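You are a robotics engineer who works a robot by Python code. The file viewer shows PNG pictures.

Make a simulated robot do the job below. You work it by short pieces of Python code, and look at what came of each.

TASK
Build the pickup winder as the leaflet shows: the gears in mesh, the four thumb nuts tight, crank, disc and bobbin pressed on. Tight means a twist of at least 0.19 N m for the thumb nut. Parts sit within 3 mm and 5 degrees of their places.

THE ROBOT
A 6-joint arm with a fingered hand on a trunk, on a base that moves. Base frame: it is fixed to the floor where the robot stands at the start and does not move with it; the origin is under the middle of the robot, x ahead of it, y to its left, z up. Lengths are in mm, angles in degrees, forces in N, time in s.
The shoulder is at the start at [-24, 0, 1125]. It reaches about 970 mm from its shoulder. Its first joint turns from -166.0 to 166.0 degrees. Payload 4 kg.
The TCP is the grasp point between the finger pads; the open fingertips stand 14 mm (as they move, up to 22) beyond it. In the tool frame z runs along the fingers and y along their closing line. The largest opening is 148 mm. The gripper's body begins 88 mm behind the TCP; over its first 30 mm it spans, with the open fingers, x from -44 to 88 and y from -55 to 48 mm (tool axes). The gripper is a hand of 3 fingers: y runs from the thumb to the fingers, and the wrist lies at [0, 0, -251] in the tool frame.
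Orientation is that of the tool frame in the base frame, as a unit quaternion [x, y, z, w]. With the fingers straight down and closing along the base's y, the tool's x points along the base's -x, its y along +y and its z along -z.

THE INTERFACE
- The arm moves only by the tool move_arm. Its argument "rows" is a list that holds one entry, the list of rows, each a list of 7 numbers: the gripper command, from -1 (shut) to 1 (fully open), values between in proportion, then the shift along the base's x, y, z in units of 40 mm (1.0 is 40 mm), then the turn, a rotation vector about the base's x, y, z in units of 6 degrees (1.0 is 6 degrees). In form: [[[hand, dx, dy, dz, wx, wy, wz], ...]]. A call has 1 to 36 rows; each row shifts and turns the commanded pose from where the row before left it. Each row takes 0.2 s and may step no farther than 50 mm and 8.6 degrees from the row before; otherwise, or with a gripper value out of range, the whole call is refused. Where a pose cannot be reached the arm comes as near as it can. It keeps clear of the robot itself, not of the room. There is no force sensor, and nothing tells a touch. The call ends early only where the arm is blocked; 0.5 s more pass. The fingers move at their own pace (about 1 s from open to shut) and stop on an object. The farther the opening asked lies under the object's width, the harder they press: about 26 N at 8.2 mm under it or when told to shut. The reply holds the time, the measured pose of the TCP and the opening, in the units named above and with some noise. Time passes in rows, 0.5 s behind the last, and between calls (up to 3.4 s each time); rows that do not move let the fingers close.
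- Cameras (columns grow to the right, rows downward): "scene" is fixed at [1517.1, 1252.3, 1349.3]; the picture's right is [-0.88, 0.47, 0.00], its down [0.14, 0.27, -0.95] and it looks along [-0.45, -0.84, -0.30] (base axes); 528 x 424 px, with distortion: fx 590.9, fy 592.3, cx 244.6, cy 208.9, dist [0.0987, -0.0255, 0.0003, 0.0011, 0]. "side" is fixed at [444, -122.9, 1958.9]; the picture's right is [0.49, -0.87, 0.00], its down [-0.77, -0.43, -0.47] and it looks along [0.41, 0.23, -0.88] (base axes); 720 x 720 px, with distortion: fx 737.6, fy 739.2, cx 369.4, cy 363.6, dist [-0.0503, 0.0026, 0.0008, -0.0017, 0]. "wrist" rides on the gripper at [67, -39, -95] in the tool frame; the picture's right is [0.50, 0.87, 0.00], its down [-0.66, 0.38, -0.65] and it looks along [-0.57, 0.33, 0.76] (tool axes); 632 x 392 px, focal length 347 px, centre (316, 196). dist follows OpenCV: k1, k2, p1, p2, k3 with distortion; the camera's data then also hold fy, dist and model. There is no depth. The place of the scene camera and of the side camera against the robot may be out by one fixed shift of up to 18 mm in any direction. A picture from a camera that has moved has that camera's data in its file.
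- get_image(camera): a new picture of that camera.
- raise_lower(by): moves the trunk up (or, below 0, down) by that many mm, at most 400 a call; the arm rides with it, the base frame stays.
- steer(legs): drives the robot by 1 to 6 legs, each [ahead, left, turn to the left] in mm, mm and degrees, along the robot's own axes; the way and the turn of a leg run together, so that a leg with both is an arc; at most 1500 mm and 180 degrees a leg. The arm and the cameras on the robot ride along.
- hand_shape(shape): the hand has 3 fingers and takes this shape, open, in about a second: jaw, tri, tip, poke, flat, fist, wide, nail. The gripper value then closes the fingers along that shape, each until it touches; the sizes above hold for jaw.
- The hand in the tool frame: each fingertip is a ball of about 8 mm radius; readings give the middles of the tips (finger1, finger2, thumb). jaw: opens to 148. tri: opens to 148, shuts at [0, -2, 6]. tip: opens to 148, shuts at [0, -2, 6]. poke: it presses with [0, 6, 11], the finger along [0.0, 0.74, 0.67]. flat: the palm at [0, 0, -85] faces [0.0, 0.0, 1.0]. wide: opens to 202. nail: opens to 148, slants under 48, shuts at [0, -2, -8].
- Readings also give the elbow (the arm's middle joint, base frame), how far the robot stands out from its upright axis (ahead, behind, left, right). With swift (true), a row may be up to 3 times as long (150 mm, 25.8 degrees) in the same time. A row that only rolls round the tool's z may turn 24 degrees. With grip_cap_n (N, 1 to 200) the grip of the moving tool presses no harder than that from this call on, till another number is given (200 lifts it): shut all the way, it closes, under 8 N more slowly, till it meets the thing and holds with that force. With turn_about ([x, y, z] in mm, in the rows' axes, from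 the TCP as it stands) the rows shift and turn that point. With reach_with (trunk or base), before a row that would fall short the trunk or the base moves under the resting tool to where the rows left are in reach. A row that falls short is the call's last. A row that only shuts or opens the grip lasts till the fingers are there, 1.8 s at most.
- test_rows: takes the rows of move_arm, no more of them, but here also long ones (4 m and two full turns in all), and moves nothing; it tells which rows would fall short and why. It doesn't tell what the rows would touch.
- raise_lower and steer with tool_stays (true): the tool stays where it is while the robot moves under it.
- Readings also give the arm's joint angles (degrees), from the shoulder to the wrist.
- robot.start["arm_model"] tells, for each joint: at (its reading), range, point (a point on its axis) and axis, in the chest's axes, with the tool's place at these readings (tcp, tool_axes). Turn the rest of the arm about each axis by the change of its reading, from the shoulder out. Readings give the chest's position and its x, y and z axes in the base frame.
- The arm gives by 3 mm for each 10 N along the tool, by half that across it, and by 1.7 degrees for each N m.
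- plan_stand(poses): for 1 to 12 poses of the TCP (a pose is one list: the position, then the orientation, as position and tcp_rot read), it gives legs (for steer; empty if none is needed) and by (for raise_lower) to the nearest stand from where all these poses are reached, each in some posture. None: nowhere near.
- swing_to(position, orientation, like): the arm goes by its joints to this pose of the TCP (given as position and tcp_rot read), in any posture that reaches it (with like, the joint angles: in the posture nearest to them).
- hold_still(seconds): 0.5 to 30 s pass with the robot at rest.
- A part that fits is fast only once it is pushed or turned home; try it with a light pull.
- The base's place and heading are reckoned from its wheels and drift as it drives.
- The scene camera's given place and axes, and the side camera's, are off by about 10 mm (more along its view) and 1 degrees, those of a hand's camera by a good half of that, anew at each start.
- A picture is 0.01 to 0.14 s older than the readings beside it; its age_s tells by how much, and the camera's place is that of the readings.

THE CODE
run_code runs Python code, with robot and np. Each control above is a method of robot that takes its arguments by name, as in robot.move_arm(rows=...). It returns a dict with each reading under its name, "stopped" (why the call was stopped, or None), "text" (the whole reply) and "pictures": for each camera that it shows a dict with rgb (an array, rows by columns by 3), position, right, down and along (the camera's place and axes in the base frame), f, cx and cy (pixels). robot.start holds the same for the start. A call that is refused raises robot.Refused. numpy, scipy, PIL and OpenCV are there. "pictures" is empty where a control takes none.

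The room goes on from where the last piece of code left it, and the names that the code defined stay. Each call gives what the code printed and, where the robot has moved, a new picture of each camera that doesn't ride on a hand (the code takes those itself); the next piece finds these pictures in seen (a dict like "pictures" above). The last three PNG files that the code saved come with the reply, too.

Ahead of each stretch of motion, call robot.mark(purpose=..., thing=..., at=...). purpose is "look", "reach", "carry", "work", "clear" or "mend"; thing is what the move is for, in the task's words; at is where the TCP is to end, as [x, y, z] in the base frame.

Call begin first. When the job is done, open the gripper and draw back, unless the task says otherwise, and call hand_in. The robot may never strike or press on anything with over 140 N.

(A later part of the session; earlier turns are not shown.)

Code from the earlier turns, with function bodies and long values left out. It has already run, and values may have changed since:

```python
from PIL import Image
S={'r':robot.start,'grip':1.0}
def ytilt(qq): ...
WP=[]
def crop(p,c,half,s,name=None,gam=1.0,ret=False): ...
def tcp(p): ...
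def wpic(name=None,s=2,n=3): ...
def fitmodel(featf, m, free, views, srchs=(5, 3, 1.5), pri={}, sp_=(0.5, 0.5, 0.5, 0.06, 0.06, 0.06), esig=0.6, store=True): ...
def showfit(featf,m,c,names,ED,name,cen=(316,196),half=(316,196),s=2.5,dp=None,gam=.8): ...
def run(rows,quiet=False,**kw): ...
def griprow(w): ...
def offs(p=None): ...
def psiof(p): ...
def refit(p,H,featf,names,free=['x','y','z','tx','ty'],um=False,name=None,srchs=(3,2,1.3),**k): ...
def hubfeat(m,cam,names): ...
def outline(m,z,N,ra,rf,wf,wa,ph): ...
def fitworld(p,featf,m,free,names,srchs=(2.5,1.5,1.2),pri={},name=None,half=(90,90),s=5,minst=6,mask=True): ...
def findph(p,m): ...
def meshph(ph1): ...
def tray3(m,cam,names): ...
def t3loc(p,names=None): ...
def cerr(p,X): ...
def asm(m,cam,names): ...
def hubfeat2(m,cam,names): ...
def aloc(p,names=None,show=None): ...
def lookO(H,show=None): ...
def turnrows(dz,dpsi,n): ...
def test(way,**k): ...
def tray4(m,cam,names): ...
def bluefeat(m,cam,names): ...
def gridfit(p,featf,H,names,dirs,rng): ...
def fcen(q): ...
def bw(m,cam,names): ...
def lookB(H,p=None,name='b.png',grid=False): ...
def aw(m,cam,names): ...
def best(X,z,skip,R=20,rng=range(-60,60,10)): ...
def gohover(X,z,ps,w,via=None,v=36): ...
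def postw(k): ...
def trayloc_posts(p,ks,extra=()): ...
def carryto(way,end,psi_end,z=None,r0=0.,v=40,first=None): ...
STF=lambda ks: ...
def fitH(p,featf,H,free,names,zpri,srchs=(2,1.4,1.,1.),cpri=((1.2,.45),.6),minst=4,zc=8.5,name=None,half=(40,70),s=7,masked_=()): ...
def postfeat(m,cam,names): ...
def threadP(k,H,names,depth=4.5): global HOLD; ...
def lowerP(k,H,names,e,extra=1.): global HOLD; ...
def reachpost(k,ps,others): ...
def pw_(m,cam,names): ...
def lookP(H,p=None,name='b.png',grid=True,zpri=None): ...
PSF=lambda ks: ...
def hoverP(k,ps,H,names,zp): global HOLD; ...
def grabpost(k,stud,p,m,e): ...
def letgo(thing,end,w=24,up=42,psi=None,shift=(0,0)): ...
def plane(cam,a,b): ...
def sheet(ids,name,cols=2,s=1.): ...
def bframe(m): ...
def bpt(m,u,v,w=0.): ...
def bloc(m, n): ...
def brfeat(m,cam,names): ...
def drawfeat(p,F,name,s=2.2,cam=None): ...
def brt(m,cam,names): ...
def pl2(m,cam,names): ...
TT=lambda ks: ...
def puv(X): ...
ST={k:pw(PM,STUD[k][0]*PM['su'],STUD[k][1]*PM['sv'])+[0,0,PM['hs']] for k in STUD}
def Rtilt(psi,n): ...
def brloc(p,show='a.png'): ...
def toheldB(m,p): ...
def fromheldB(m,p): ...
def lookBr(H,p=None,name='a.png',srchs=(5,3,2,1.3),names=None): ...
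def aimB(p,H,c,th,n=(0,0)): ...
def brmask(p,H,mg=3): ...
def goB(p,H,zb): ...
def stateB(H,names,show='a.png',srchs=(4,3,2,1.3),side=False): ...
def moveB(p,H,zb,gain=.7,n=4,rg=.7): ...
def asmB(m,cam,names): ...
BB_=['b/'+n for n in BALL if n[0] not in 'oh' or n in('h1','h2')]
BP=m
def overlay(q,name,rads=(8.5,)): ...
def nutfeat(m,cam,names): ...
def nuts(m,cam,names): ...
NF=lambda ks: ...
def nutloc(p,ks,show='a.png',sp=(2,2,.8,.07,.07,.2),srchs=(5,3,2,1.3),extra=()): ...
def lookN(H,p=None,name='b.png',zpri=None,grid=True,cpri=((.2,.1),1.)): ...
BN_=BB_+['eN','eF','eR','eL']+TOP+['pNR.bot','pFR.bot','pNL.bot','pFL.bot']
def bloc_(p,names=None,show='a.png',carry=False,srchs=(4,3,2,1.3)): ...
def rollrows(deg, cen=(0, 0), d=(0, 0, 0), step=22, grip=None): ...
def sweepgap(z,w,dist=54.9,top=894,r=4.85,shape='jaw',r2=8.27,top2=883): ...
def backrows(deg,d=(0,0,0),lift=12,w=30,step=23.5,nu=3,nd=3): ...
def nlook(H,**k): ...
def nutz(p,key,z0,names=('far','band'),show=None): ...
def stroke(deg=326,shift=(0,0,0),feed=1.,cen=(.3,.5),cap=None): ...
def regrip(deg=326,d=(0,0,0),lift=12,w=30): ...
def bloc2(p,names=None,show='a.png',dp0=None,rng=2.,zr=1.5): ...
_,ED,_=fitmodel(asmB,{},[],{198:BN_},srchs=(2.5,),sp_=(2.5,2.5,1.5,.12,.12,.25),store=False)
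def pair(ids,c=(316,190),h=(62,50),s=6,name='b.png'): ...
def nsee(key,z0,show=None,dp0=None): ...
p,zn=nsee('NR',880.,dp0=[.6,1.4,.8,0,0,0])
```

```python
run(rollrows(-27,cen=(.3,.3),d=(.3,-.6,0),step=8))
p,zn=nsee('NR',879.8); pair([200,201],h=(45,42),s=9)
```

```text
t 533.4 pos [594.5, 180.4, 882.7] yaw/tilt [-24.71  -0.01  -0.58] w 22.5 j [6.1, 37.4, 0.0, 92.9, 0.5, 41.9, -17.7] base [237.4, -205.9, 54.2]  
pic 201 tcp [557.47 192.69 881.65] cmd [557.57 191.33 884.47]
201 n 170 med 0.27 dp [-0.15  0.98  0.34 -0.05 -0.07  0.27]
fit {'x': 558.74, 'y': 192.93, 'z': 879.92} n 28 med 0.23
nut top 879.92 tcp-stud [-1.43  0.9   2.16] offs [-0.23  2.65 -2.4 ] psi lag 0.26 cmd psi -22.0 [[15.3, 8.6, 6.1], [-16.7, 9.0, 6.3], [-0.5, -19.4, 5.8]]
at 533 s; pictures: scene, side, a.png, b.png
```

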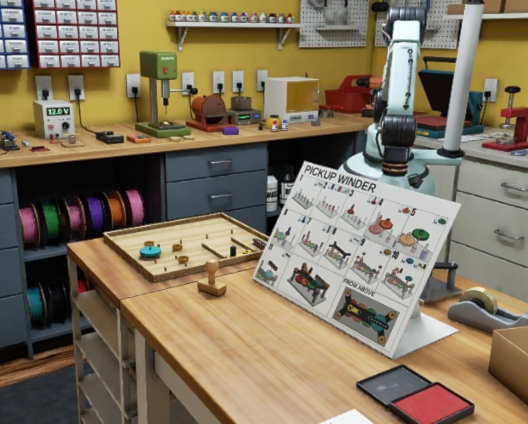

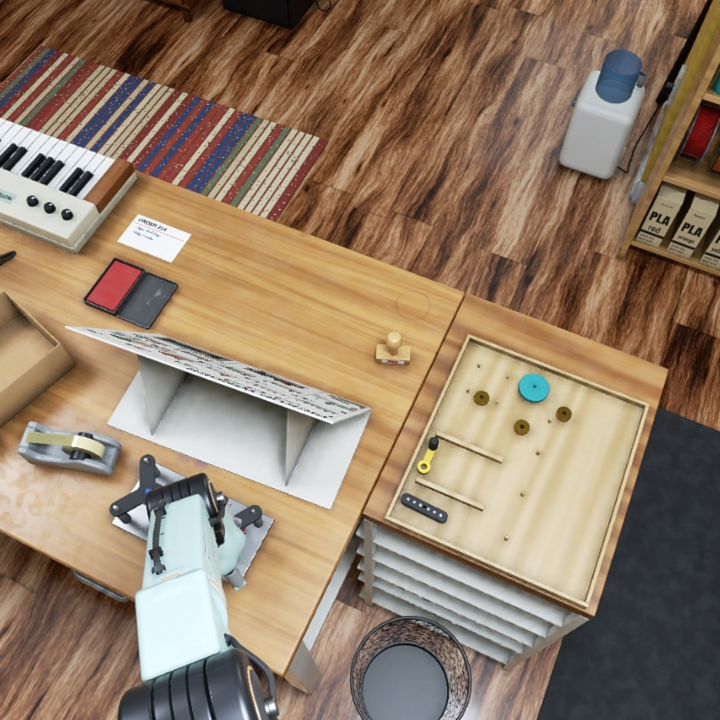

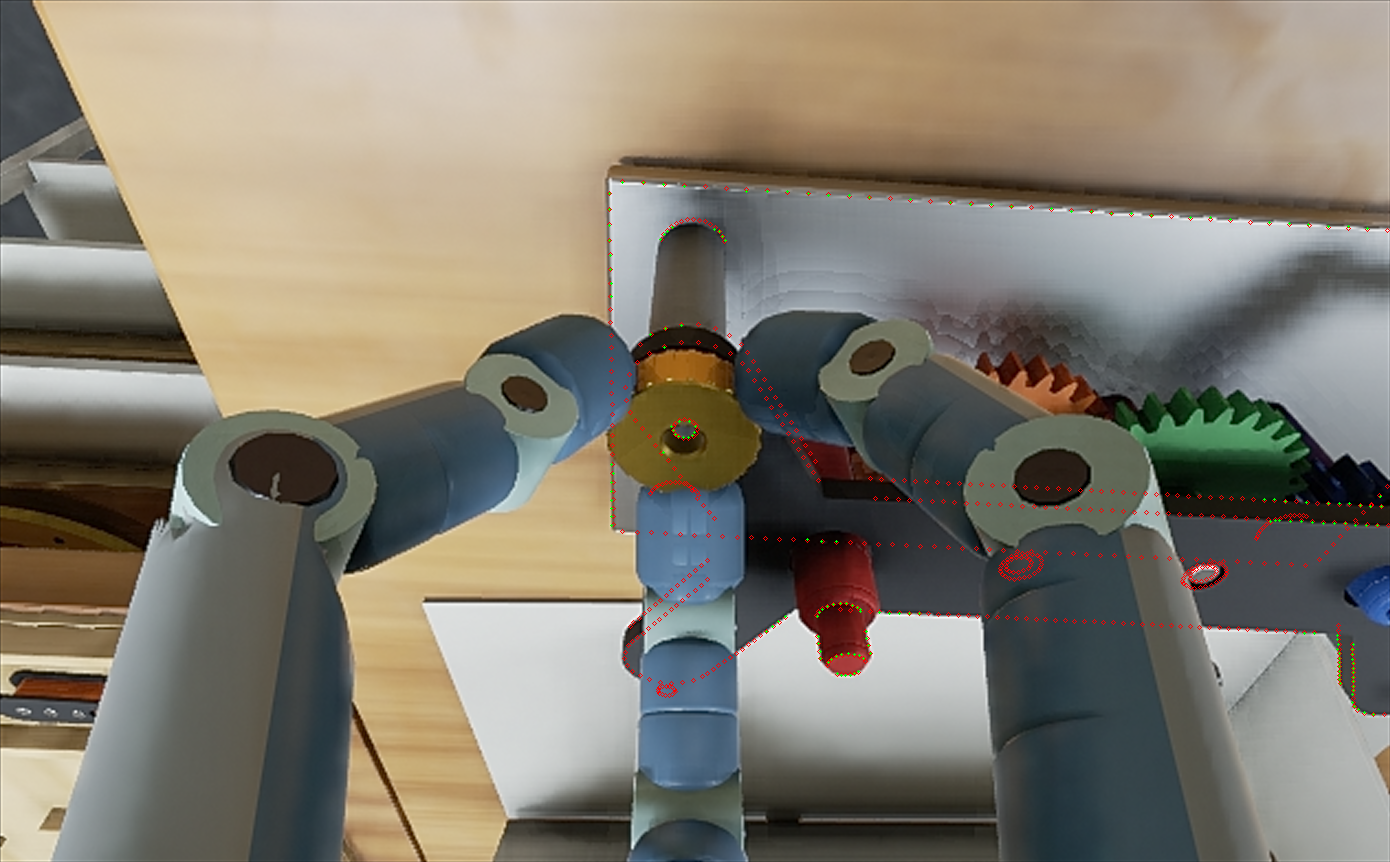

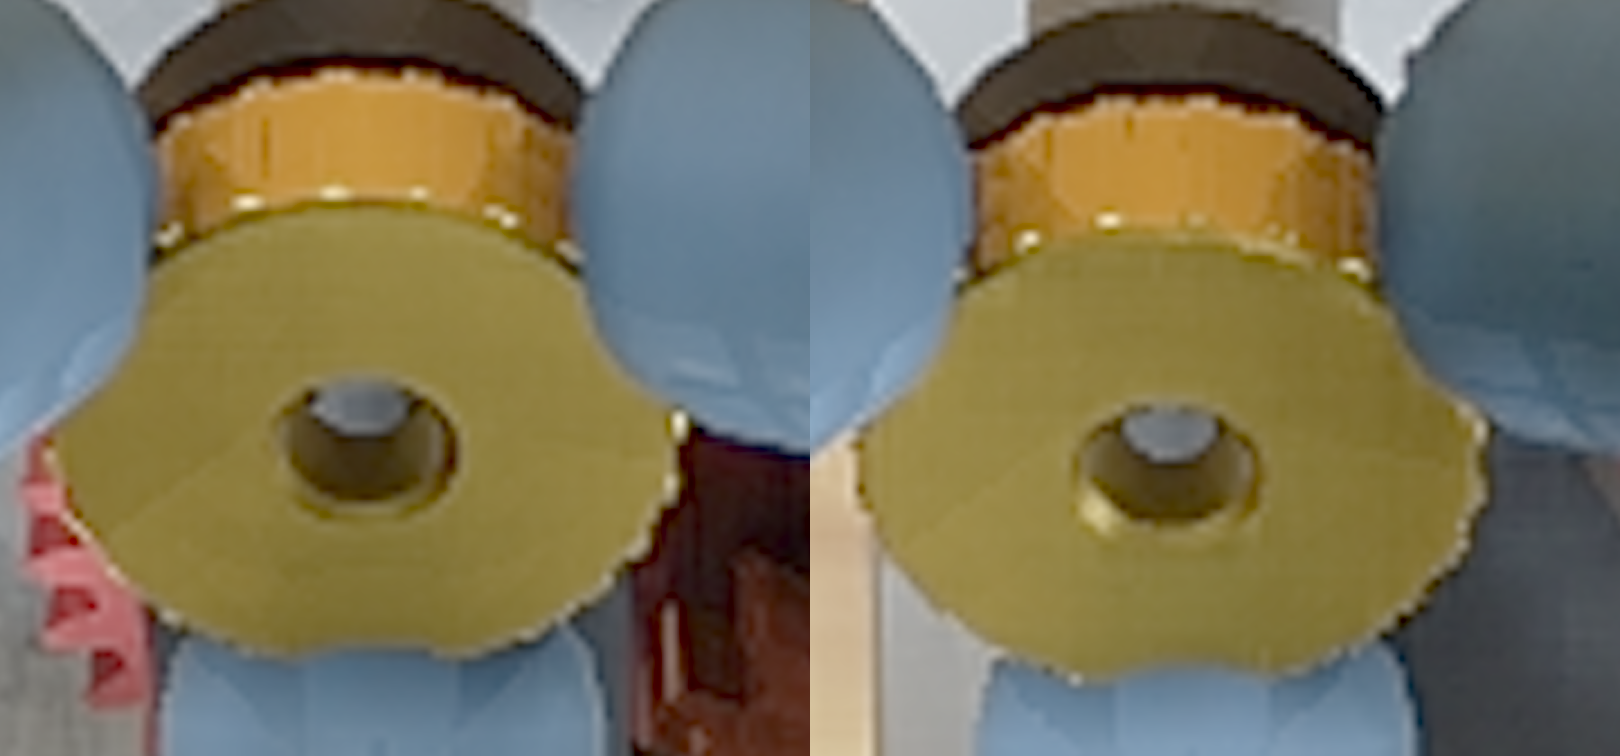

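```python
run(griprow(None)+rollrows(-12,cen=(.3,.3),d=(.5,-.3,0),step=4),grip_cap_n=14)
p,zn=nsee('NR',879.8); pair([201,202],h=(45,42),s=9)
```

```text
t 534.6 pos [594.4, 180.1, 882.5] yaw/tilt [-36.72   0.15  -0.29] w 21.8 j [6.3, 37.4, 0.0, 93.0, 1.0, 41.8, -6.4] base [237.3, -205.9, 54.2]  
pic 202 tcp [557.34 192.16 881.28] cmd [558.04 191.12 884.47]
202 n 163 med 0.25 dp [-0.44  1.13  0.59  0.03 -0.13  0.36]
fit {'x': 558.69, 'y': 192.89, 'z': 879.9} n 28 med 0.28
nut top 879.90 tcp-stud [-1.67  0.78  2.16] offs [-0.94  2.74 -2.42] psi lag 0.44 cmd psi -34.0 [[14.7, 8.3, 5.9], [-15.9, 9.5, 5.3], [-0.3, -17.6, 5.0]]
at 535 s; pictures: scene, side, a.png, b.png
```

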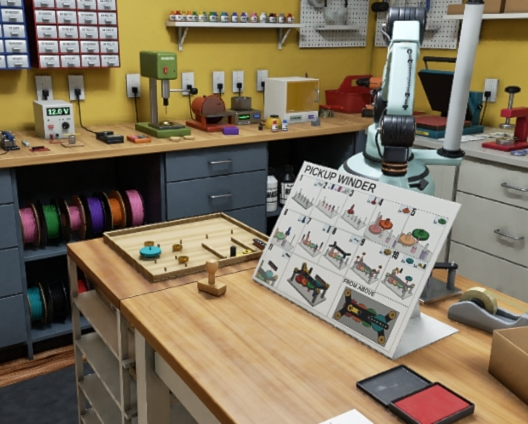

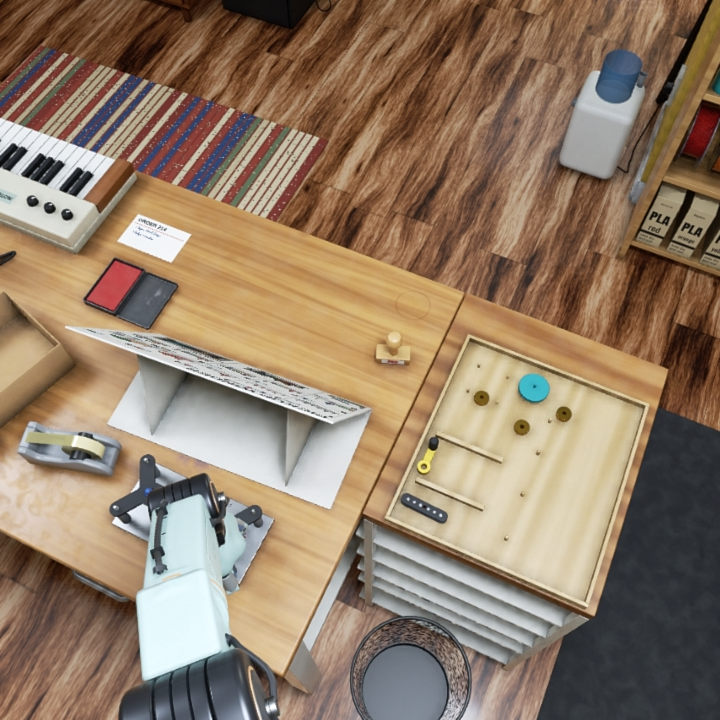

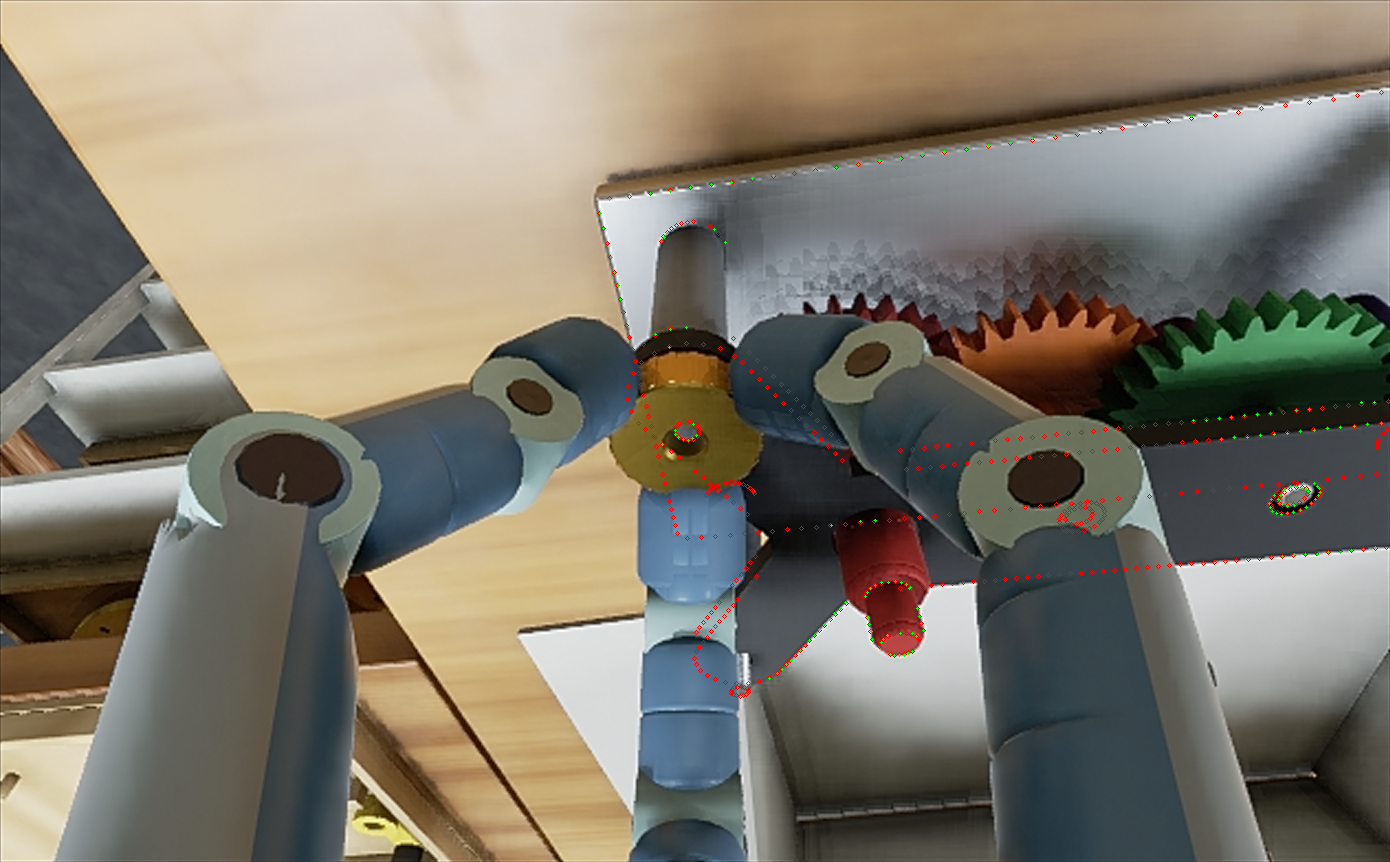

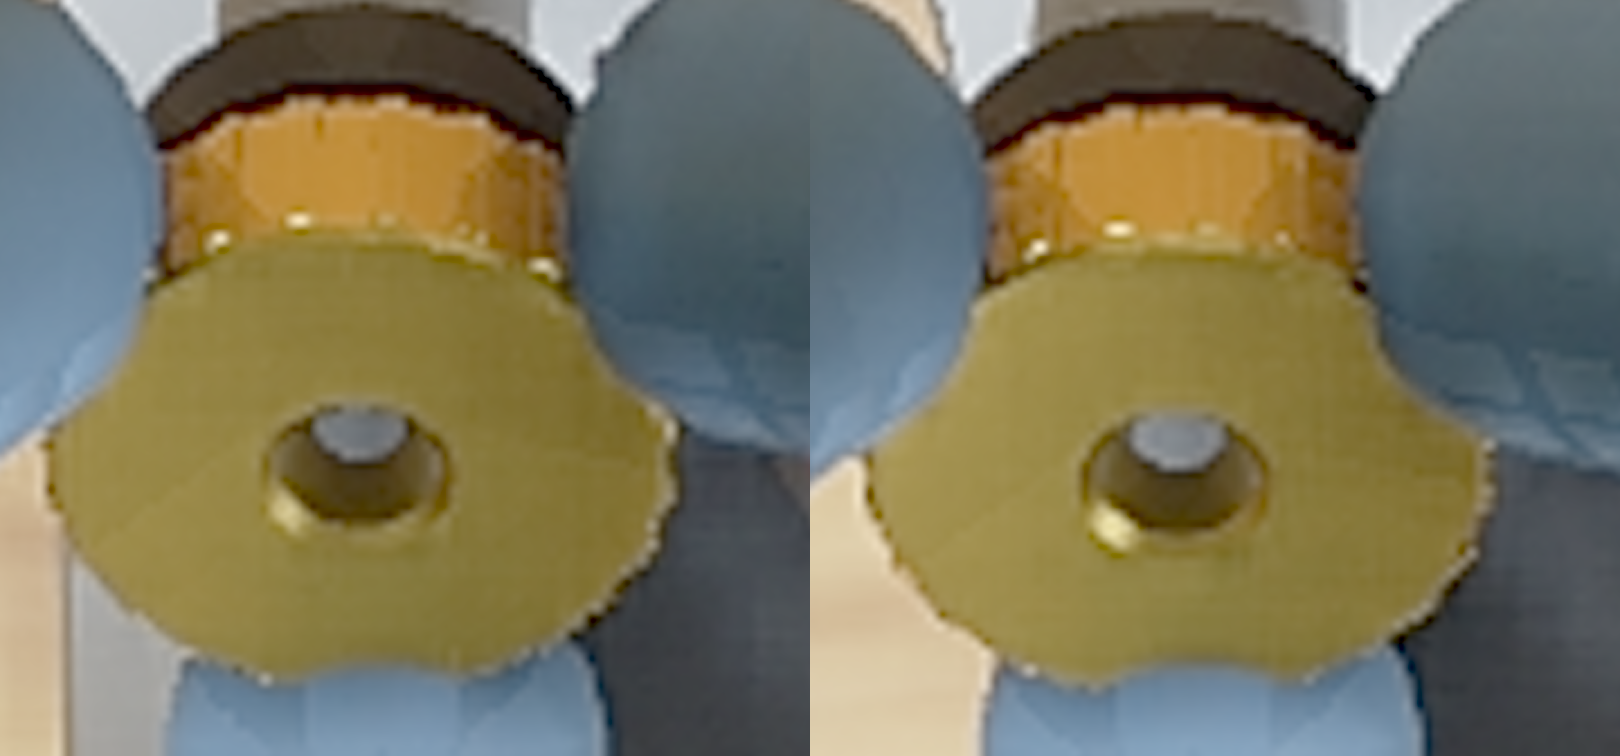

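```python
run(rollrows(-24,cen=(.3,.3),d=(.6,-.2,0),step=6))
p,zn=nsee('NR',879.8); pair([202,203],h=(45,42),s=9)
```

```text
t 535.9 pos [594.3, 180.1, 882.4] yaw/tilt [-60.67   0.02  -0.41] w 22.6 j [6.3, 37.4, 0.0, 93.0, 0.9, 41.8, 17.7] base [237.4, -205.9, 54.2]  
pic 203 tcp [557.7  192.4  881.18] cmd [558.64 191.09 884.47]
203 n 182 med 0.20 dp [-0.51  3.15 -0.06 -0.12 -0.14 -0.04]
fit {'x': 558.8, 'y': 193.46, 'z': 878.82} n 28 med 0.25
nut top 878.82 tcp-stud [-1.52  2.21  2.57] offs [-1.39  4.2  -3.08] psi lag 0.05 cmd psi -58.0 [[14.7, 8.3, 5.9], [-16.6, 10.0, 5.0], [-0.3, -17.6, 5.0]]
at 536 s; pictures: scene, side, a.png, b.png
```

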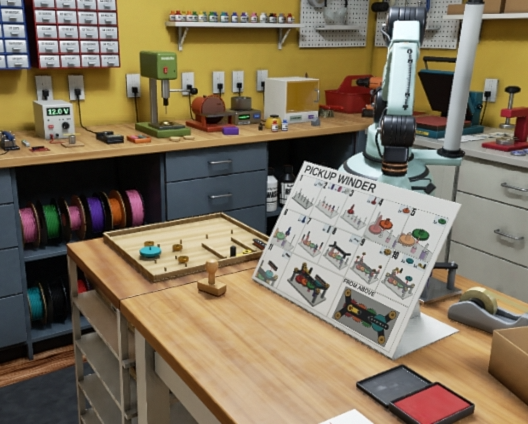

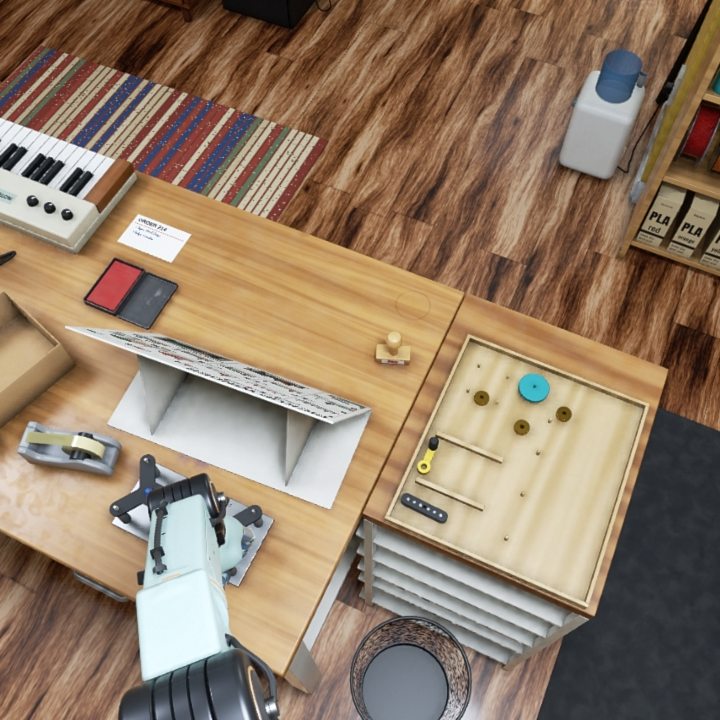

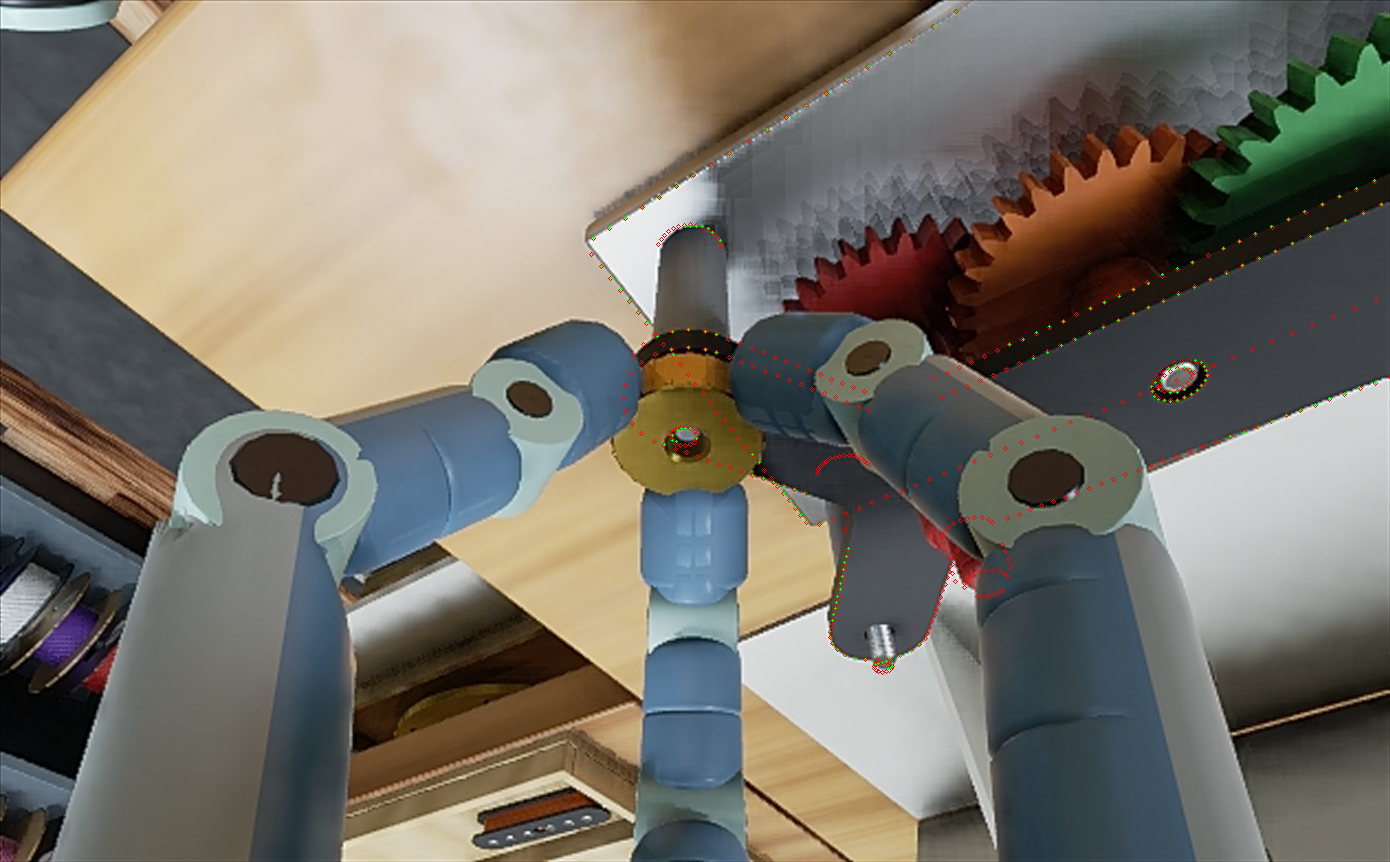

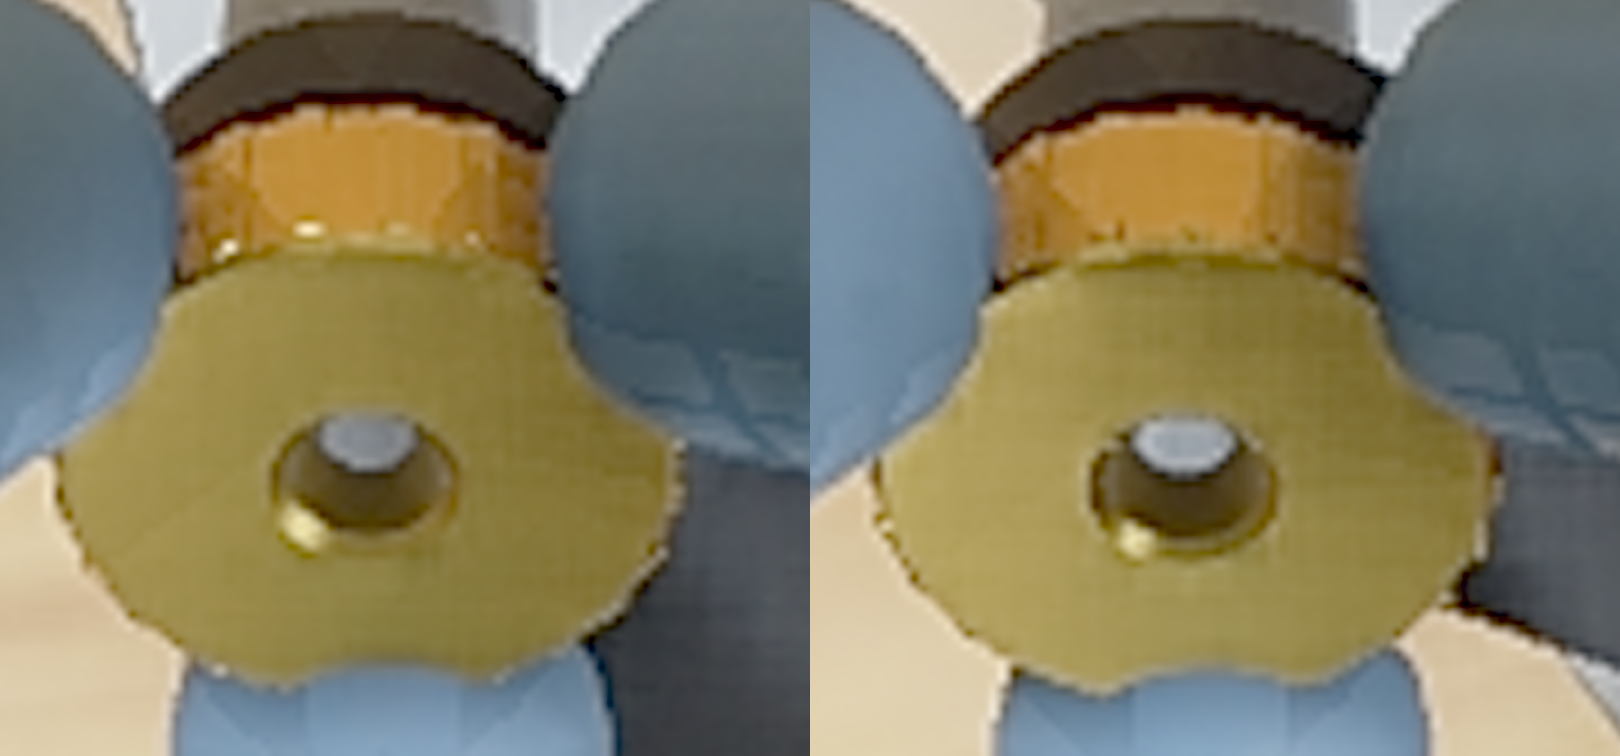

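```python
run(rollrows(-7.5,cen=(.3,.3),d=(.4,-.4,0),step=4))
p,zn=nsee('NR',879.8,dp0=[-.3,2,.3,0,0,0]); pair([203,204],h=(45,42),s=9)
```

```text
t 536.8 pos [594.7, 180.2, 882.6] yaw/tilt [-68.24  -0.22  -0.13] w 22.6 j [6.3, 37.6, 0.0, 92.4, 0.9, 42.5, 25.4] base [237.3, -205.9, 54.2]  
pic 204 tcp [557.86 192.67 882.05] cmd [559.06 190.75 884.47]
204 n 161 med 0.21 dp [-0.45  2.6  -0.72 -0.03 -0.13  0.17]
fit {'x': 558.79, 'y': 193.39, 'z': 878.8} n 28 med 0.27
nut top 878.80 tcp-stud [-1.11  2.33  2.71] offs [-1.4   4.66 -2.96] psi lag 0.06 cmd psi -65.5 [[12.9, 9.0, 5.9], [-16.8, 5.4, 5.1], [0.1, -16.0, 3.9]]
at 537 s; pictures: scene, side, a.png, b.png
```

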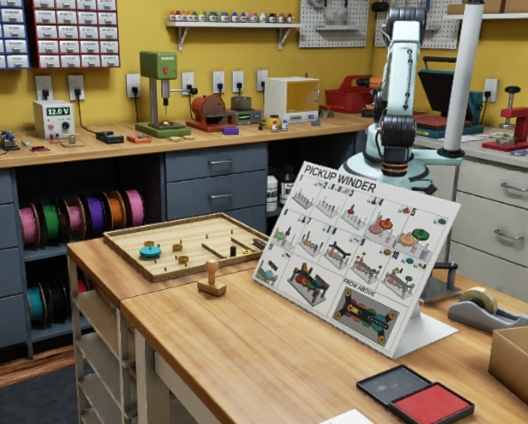

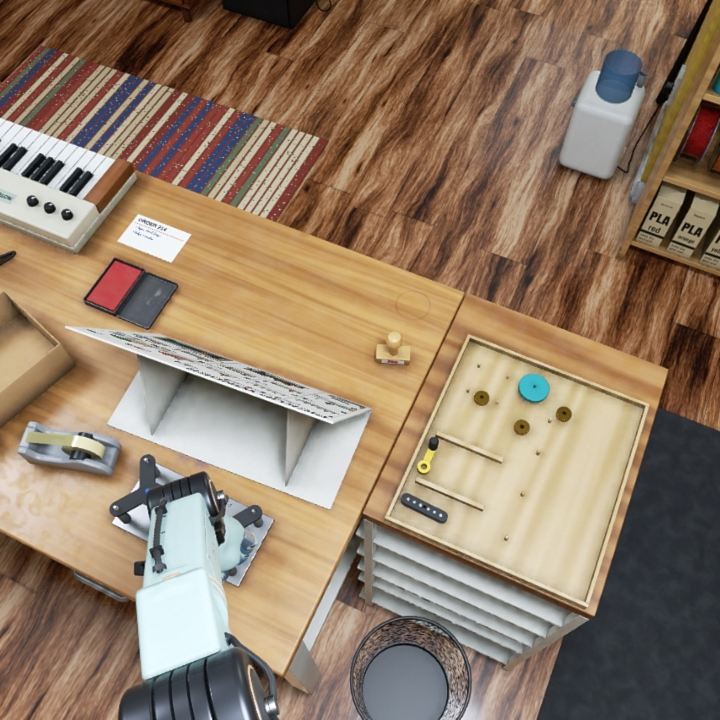

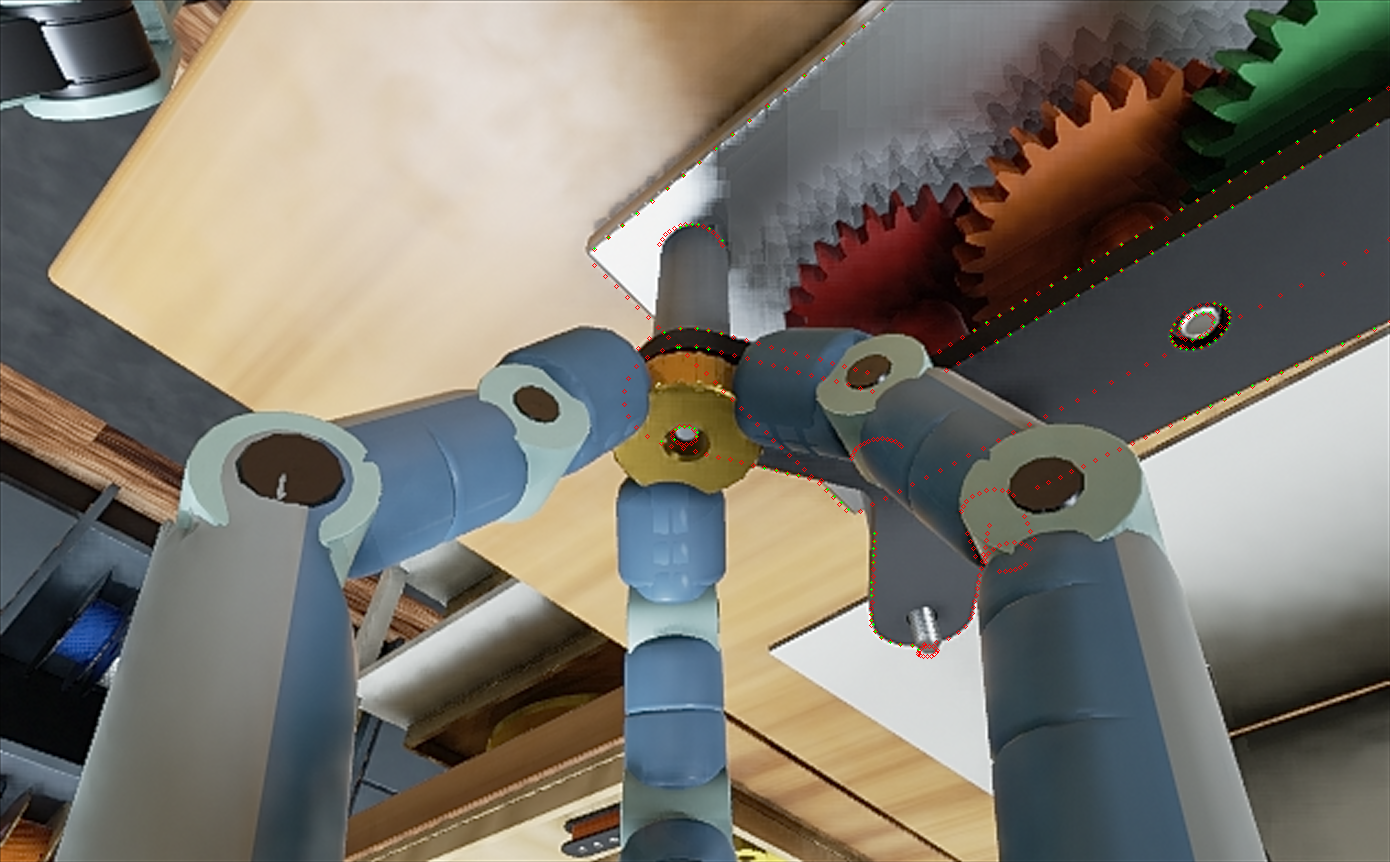

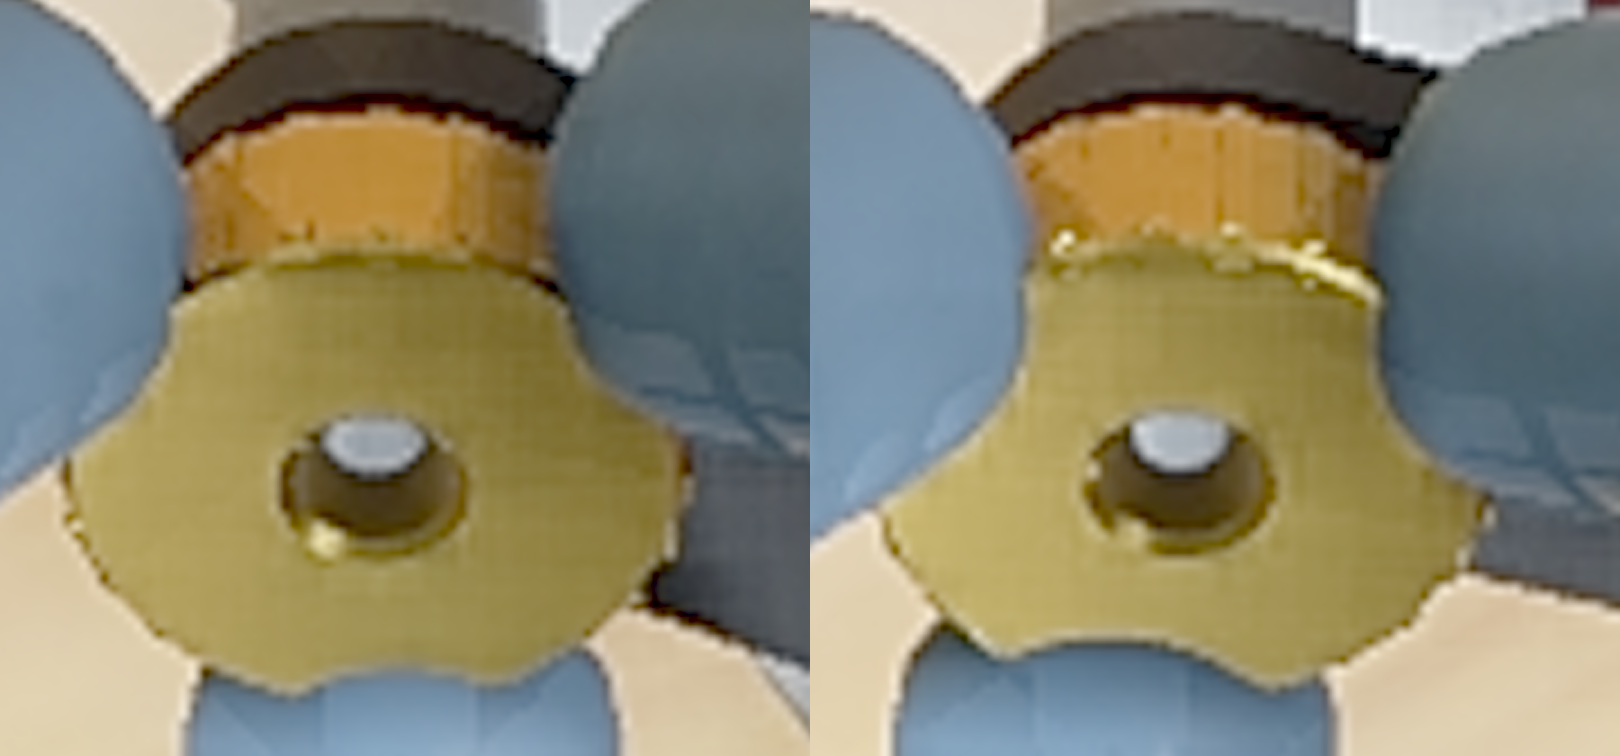

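```python
run(griprow(None)+rollrows(-10,cen=(0,0),d=(-.3,.7,0),step=3.4),grip_cap_n=24)
p,zn=nsee('NR',879.6,dp0=[-.3,2,.3,0,0,0]); pair([204,205],h=(45,42),s=9)
```

```text
t 538.1 pos [595.8, 178.8, 881.5] yaw/tilt [-77.98  -0.14  -0.18] w 22.8 j [6.4, 37.6, 0.0, 92.6, 1.1, 42.3, 34.9] base [237.4, -205.9, 54.2]  
pic 205 tcp [558.77 191.86 881.37] cmd [558.76 191.45 884.47]
205 n 150 med 0.20 dp [-0.95  2.78 -0.47 -0.06 -0.2   0.06]
fit {'x': 558.55, 'y': 193.15, 'z': 878.87} n 28 med 0.21
nut top 878.87 tcp-stud [-0.69  1.5   2.28] offs [-0.68  3.13 -3.32] psi lag 0.28 cmd psi -75.5 [[14.3, 6.9, 5.1], [-14.5, 6.8, 3.5], [0.1, -16.0, 3.9]]
at 538 s; pictures: scene, side, a.png, b.png
```

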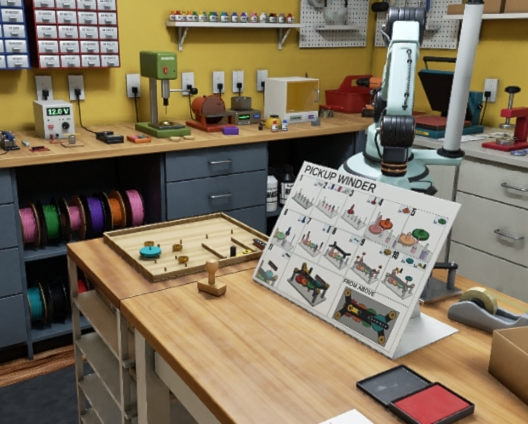

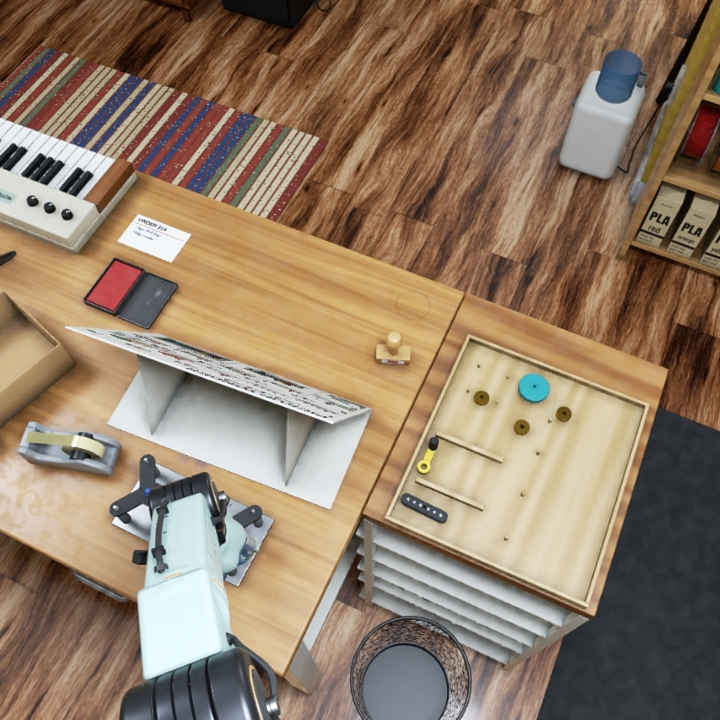

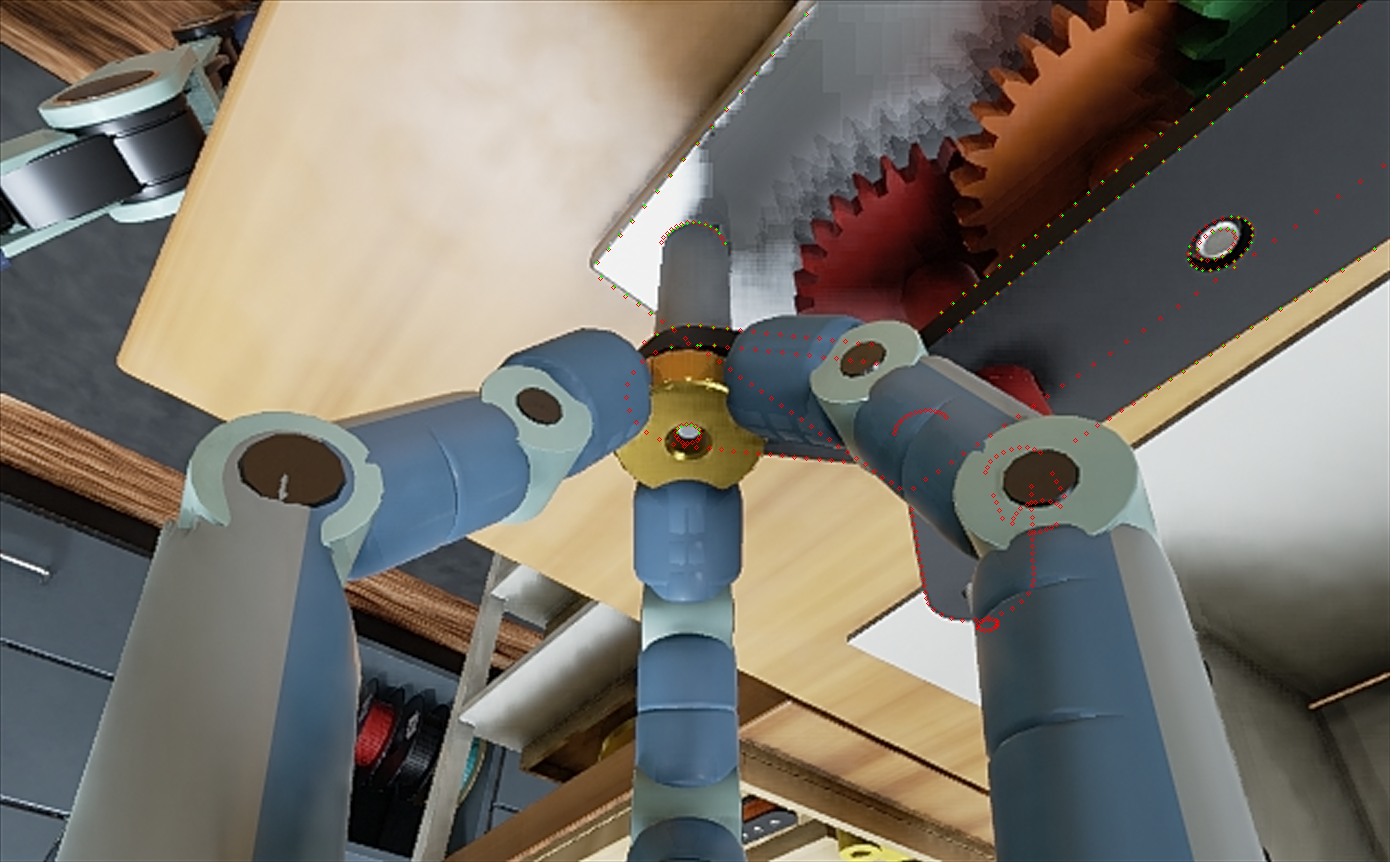

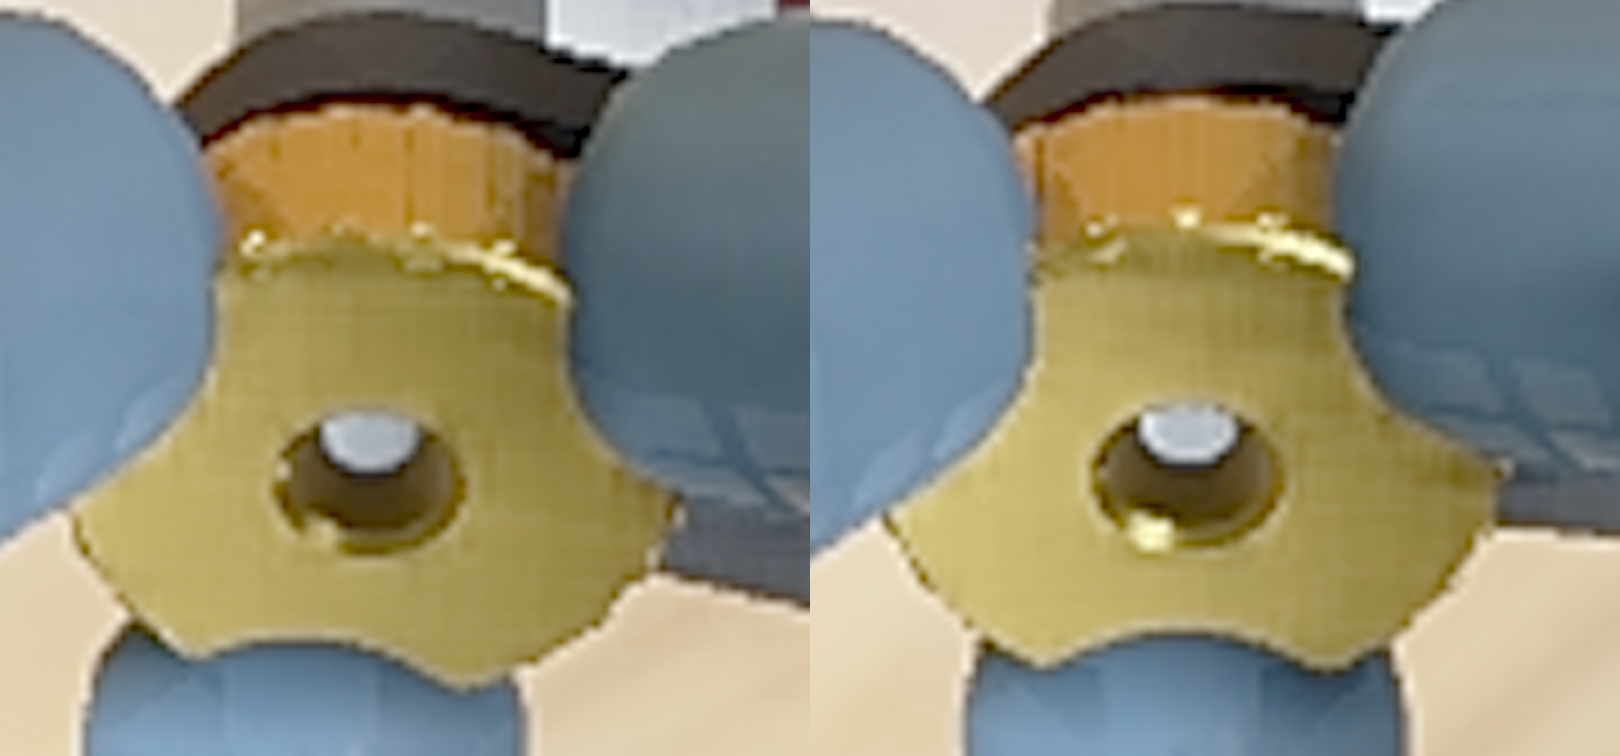

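```python
run(rollrows(-12,cen=(0,0),d=(0,0,0),step=4))
p,zn=nsee('NR',879.6,dp0=[-.3,2,.3,0,0,0]); pair([205,206],h=(45,42),s=9)
```

```text
t 539.2 pos [594.9, 177.9, 882.1] yaw/tilt [-90.    -0.49  -0.32] w 22.9 j [6.2, 37.7, 0.0, 92.5, 0.5, 42.5, 47.4] base [237.3, -205.9, 54.2]  
pic 206 tcp [557.98 191.47 881.26] cmd [558.76 191.45 884.47]
206 n 129 med 0.20 dp [-0.59  2.64 -0.28  0.   -0.14  0.09]
fit {'x': 558.61, 'y': 193.15, 'z': 878.64} n 26 med 0.22
nut top 878.64 tcp-stud [-1.16  1.09  2.43] offs [-1.15  2.72 -3.4 ] psi lag 0.35 cmd psi -87.5 [[14.0, 6.4, 5.1], [-12.3, 9.6, 4.2], [-0.3, -14.7, 2.5]]
at 539 s; pictures: scene, side, a.png, b.png
```

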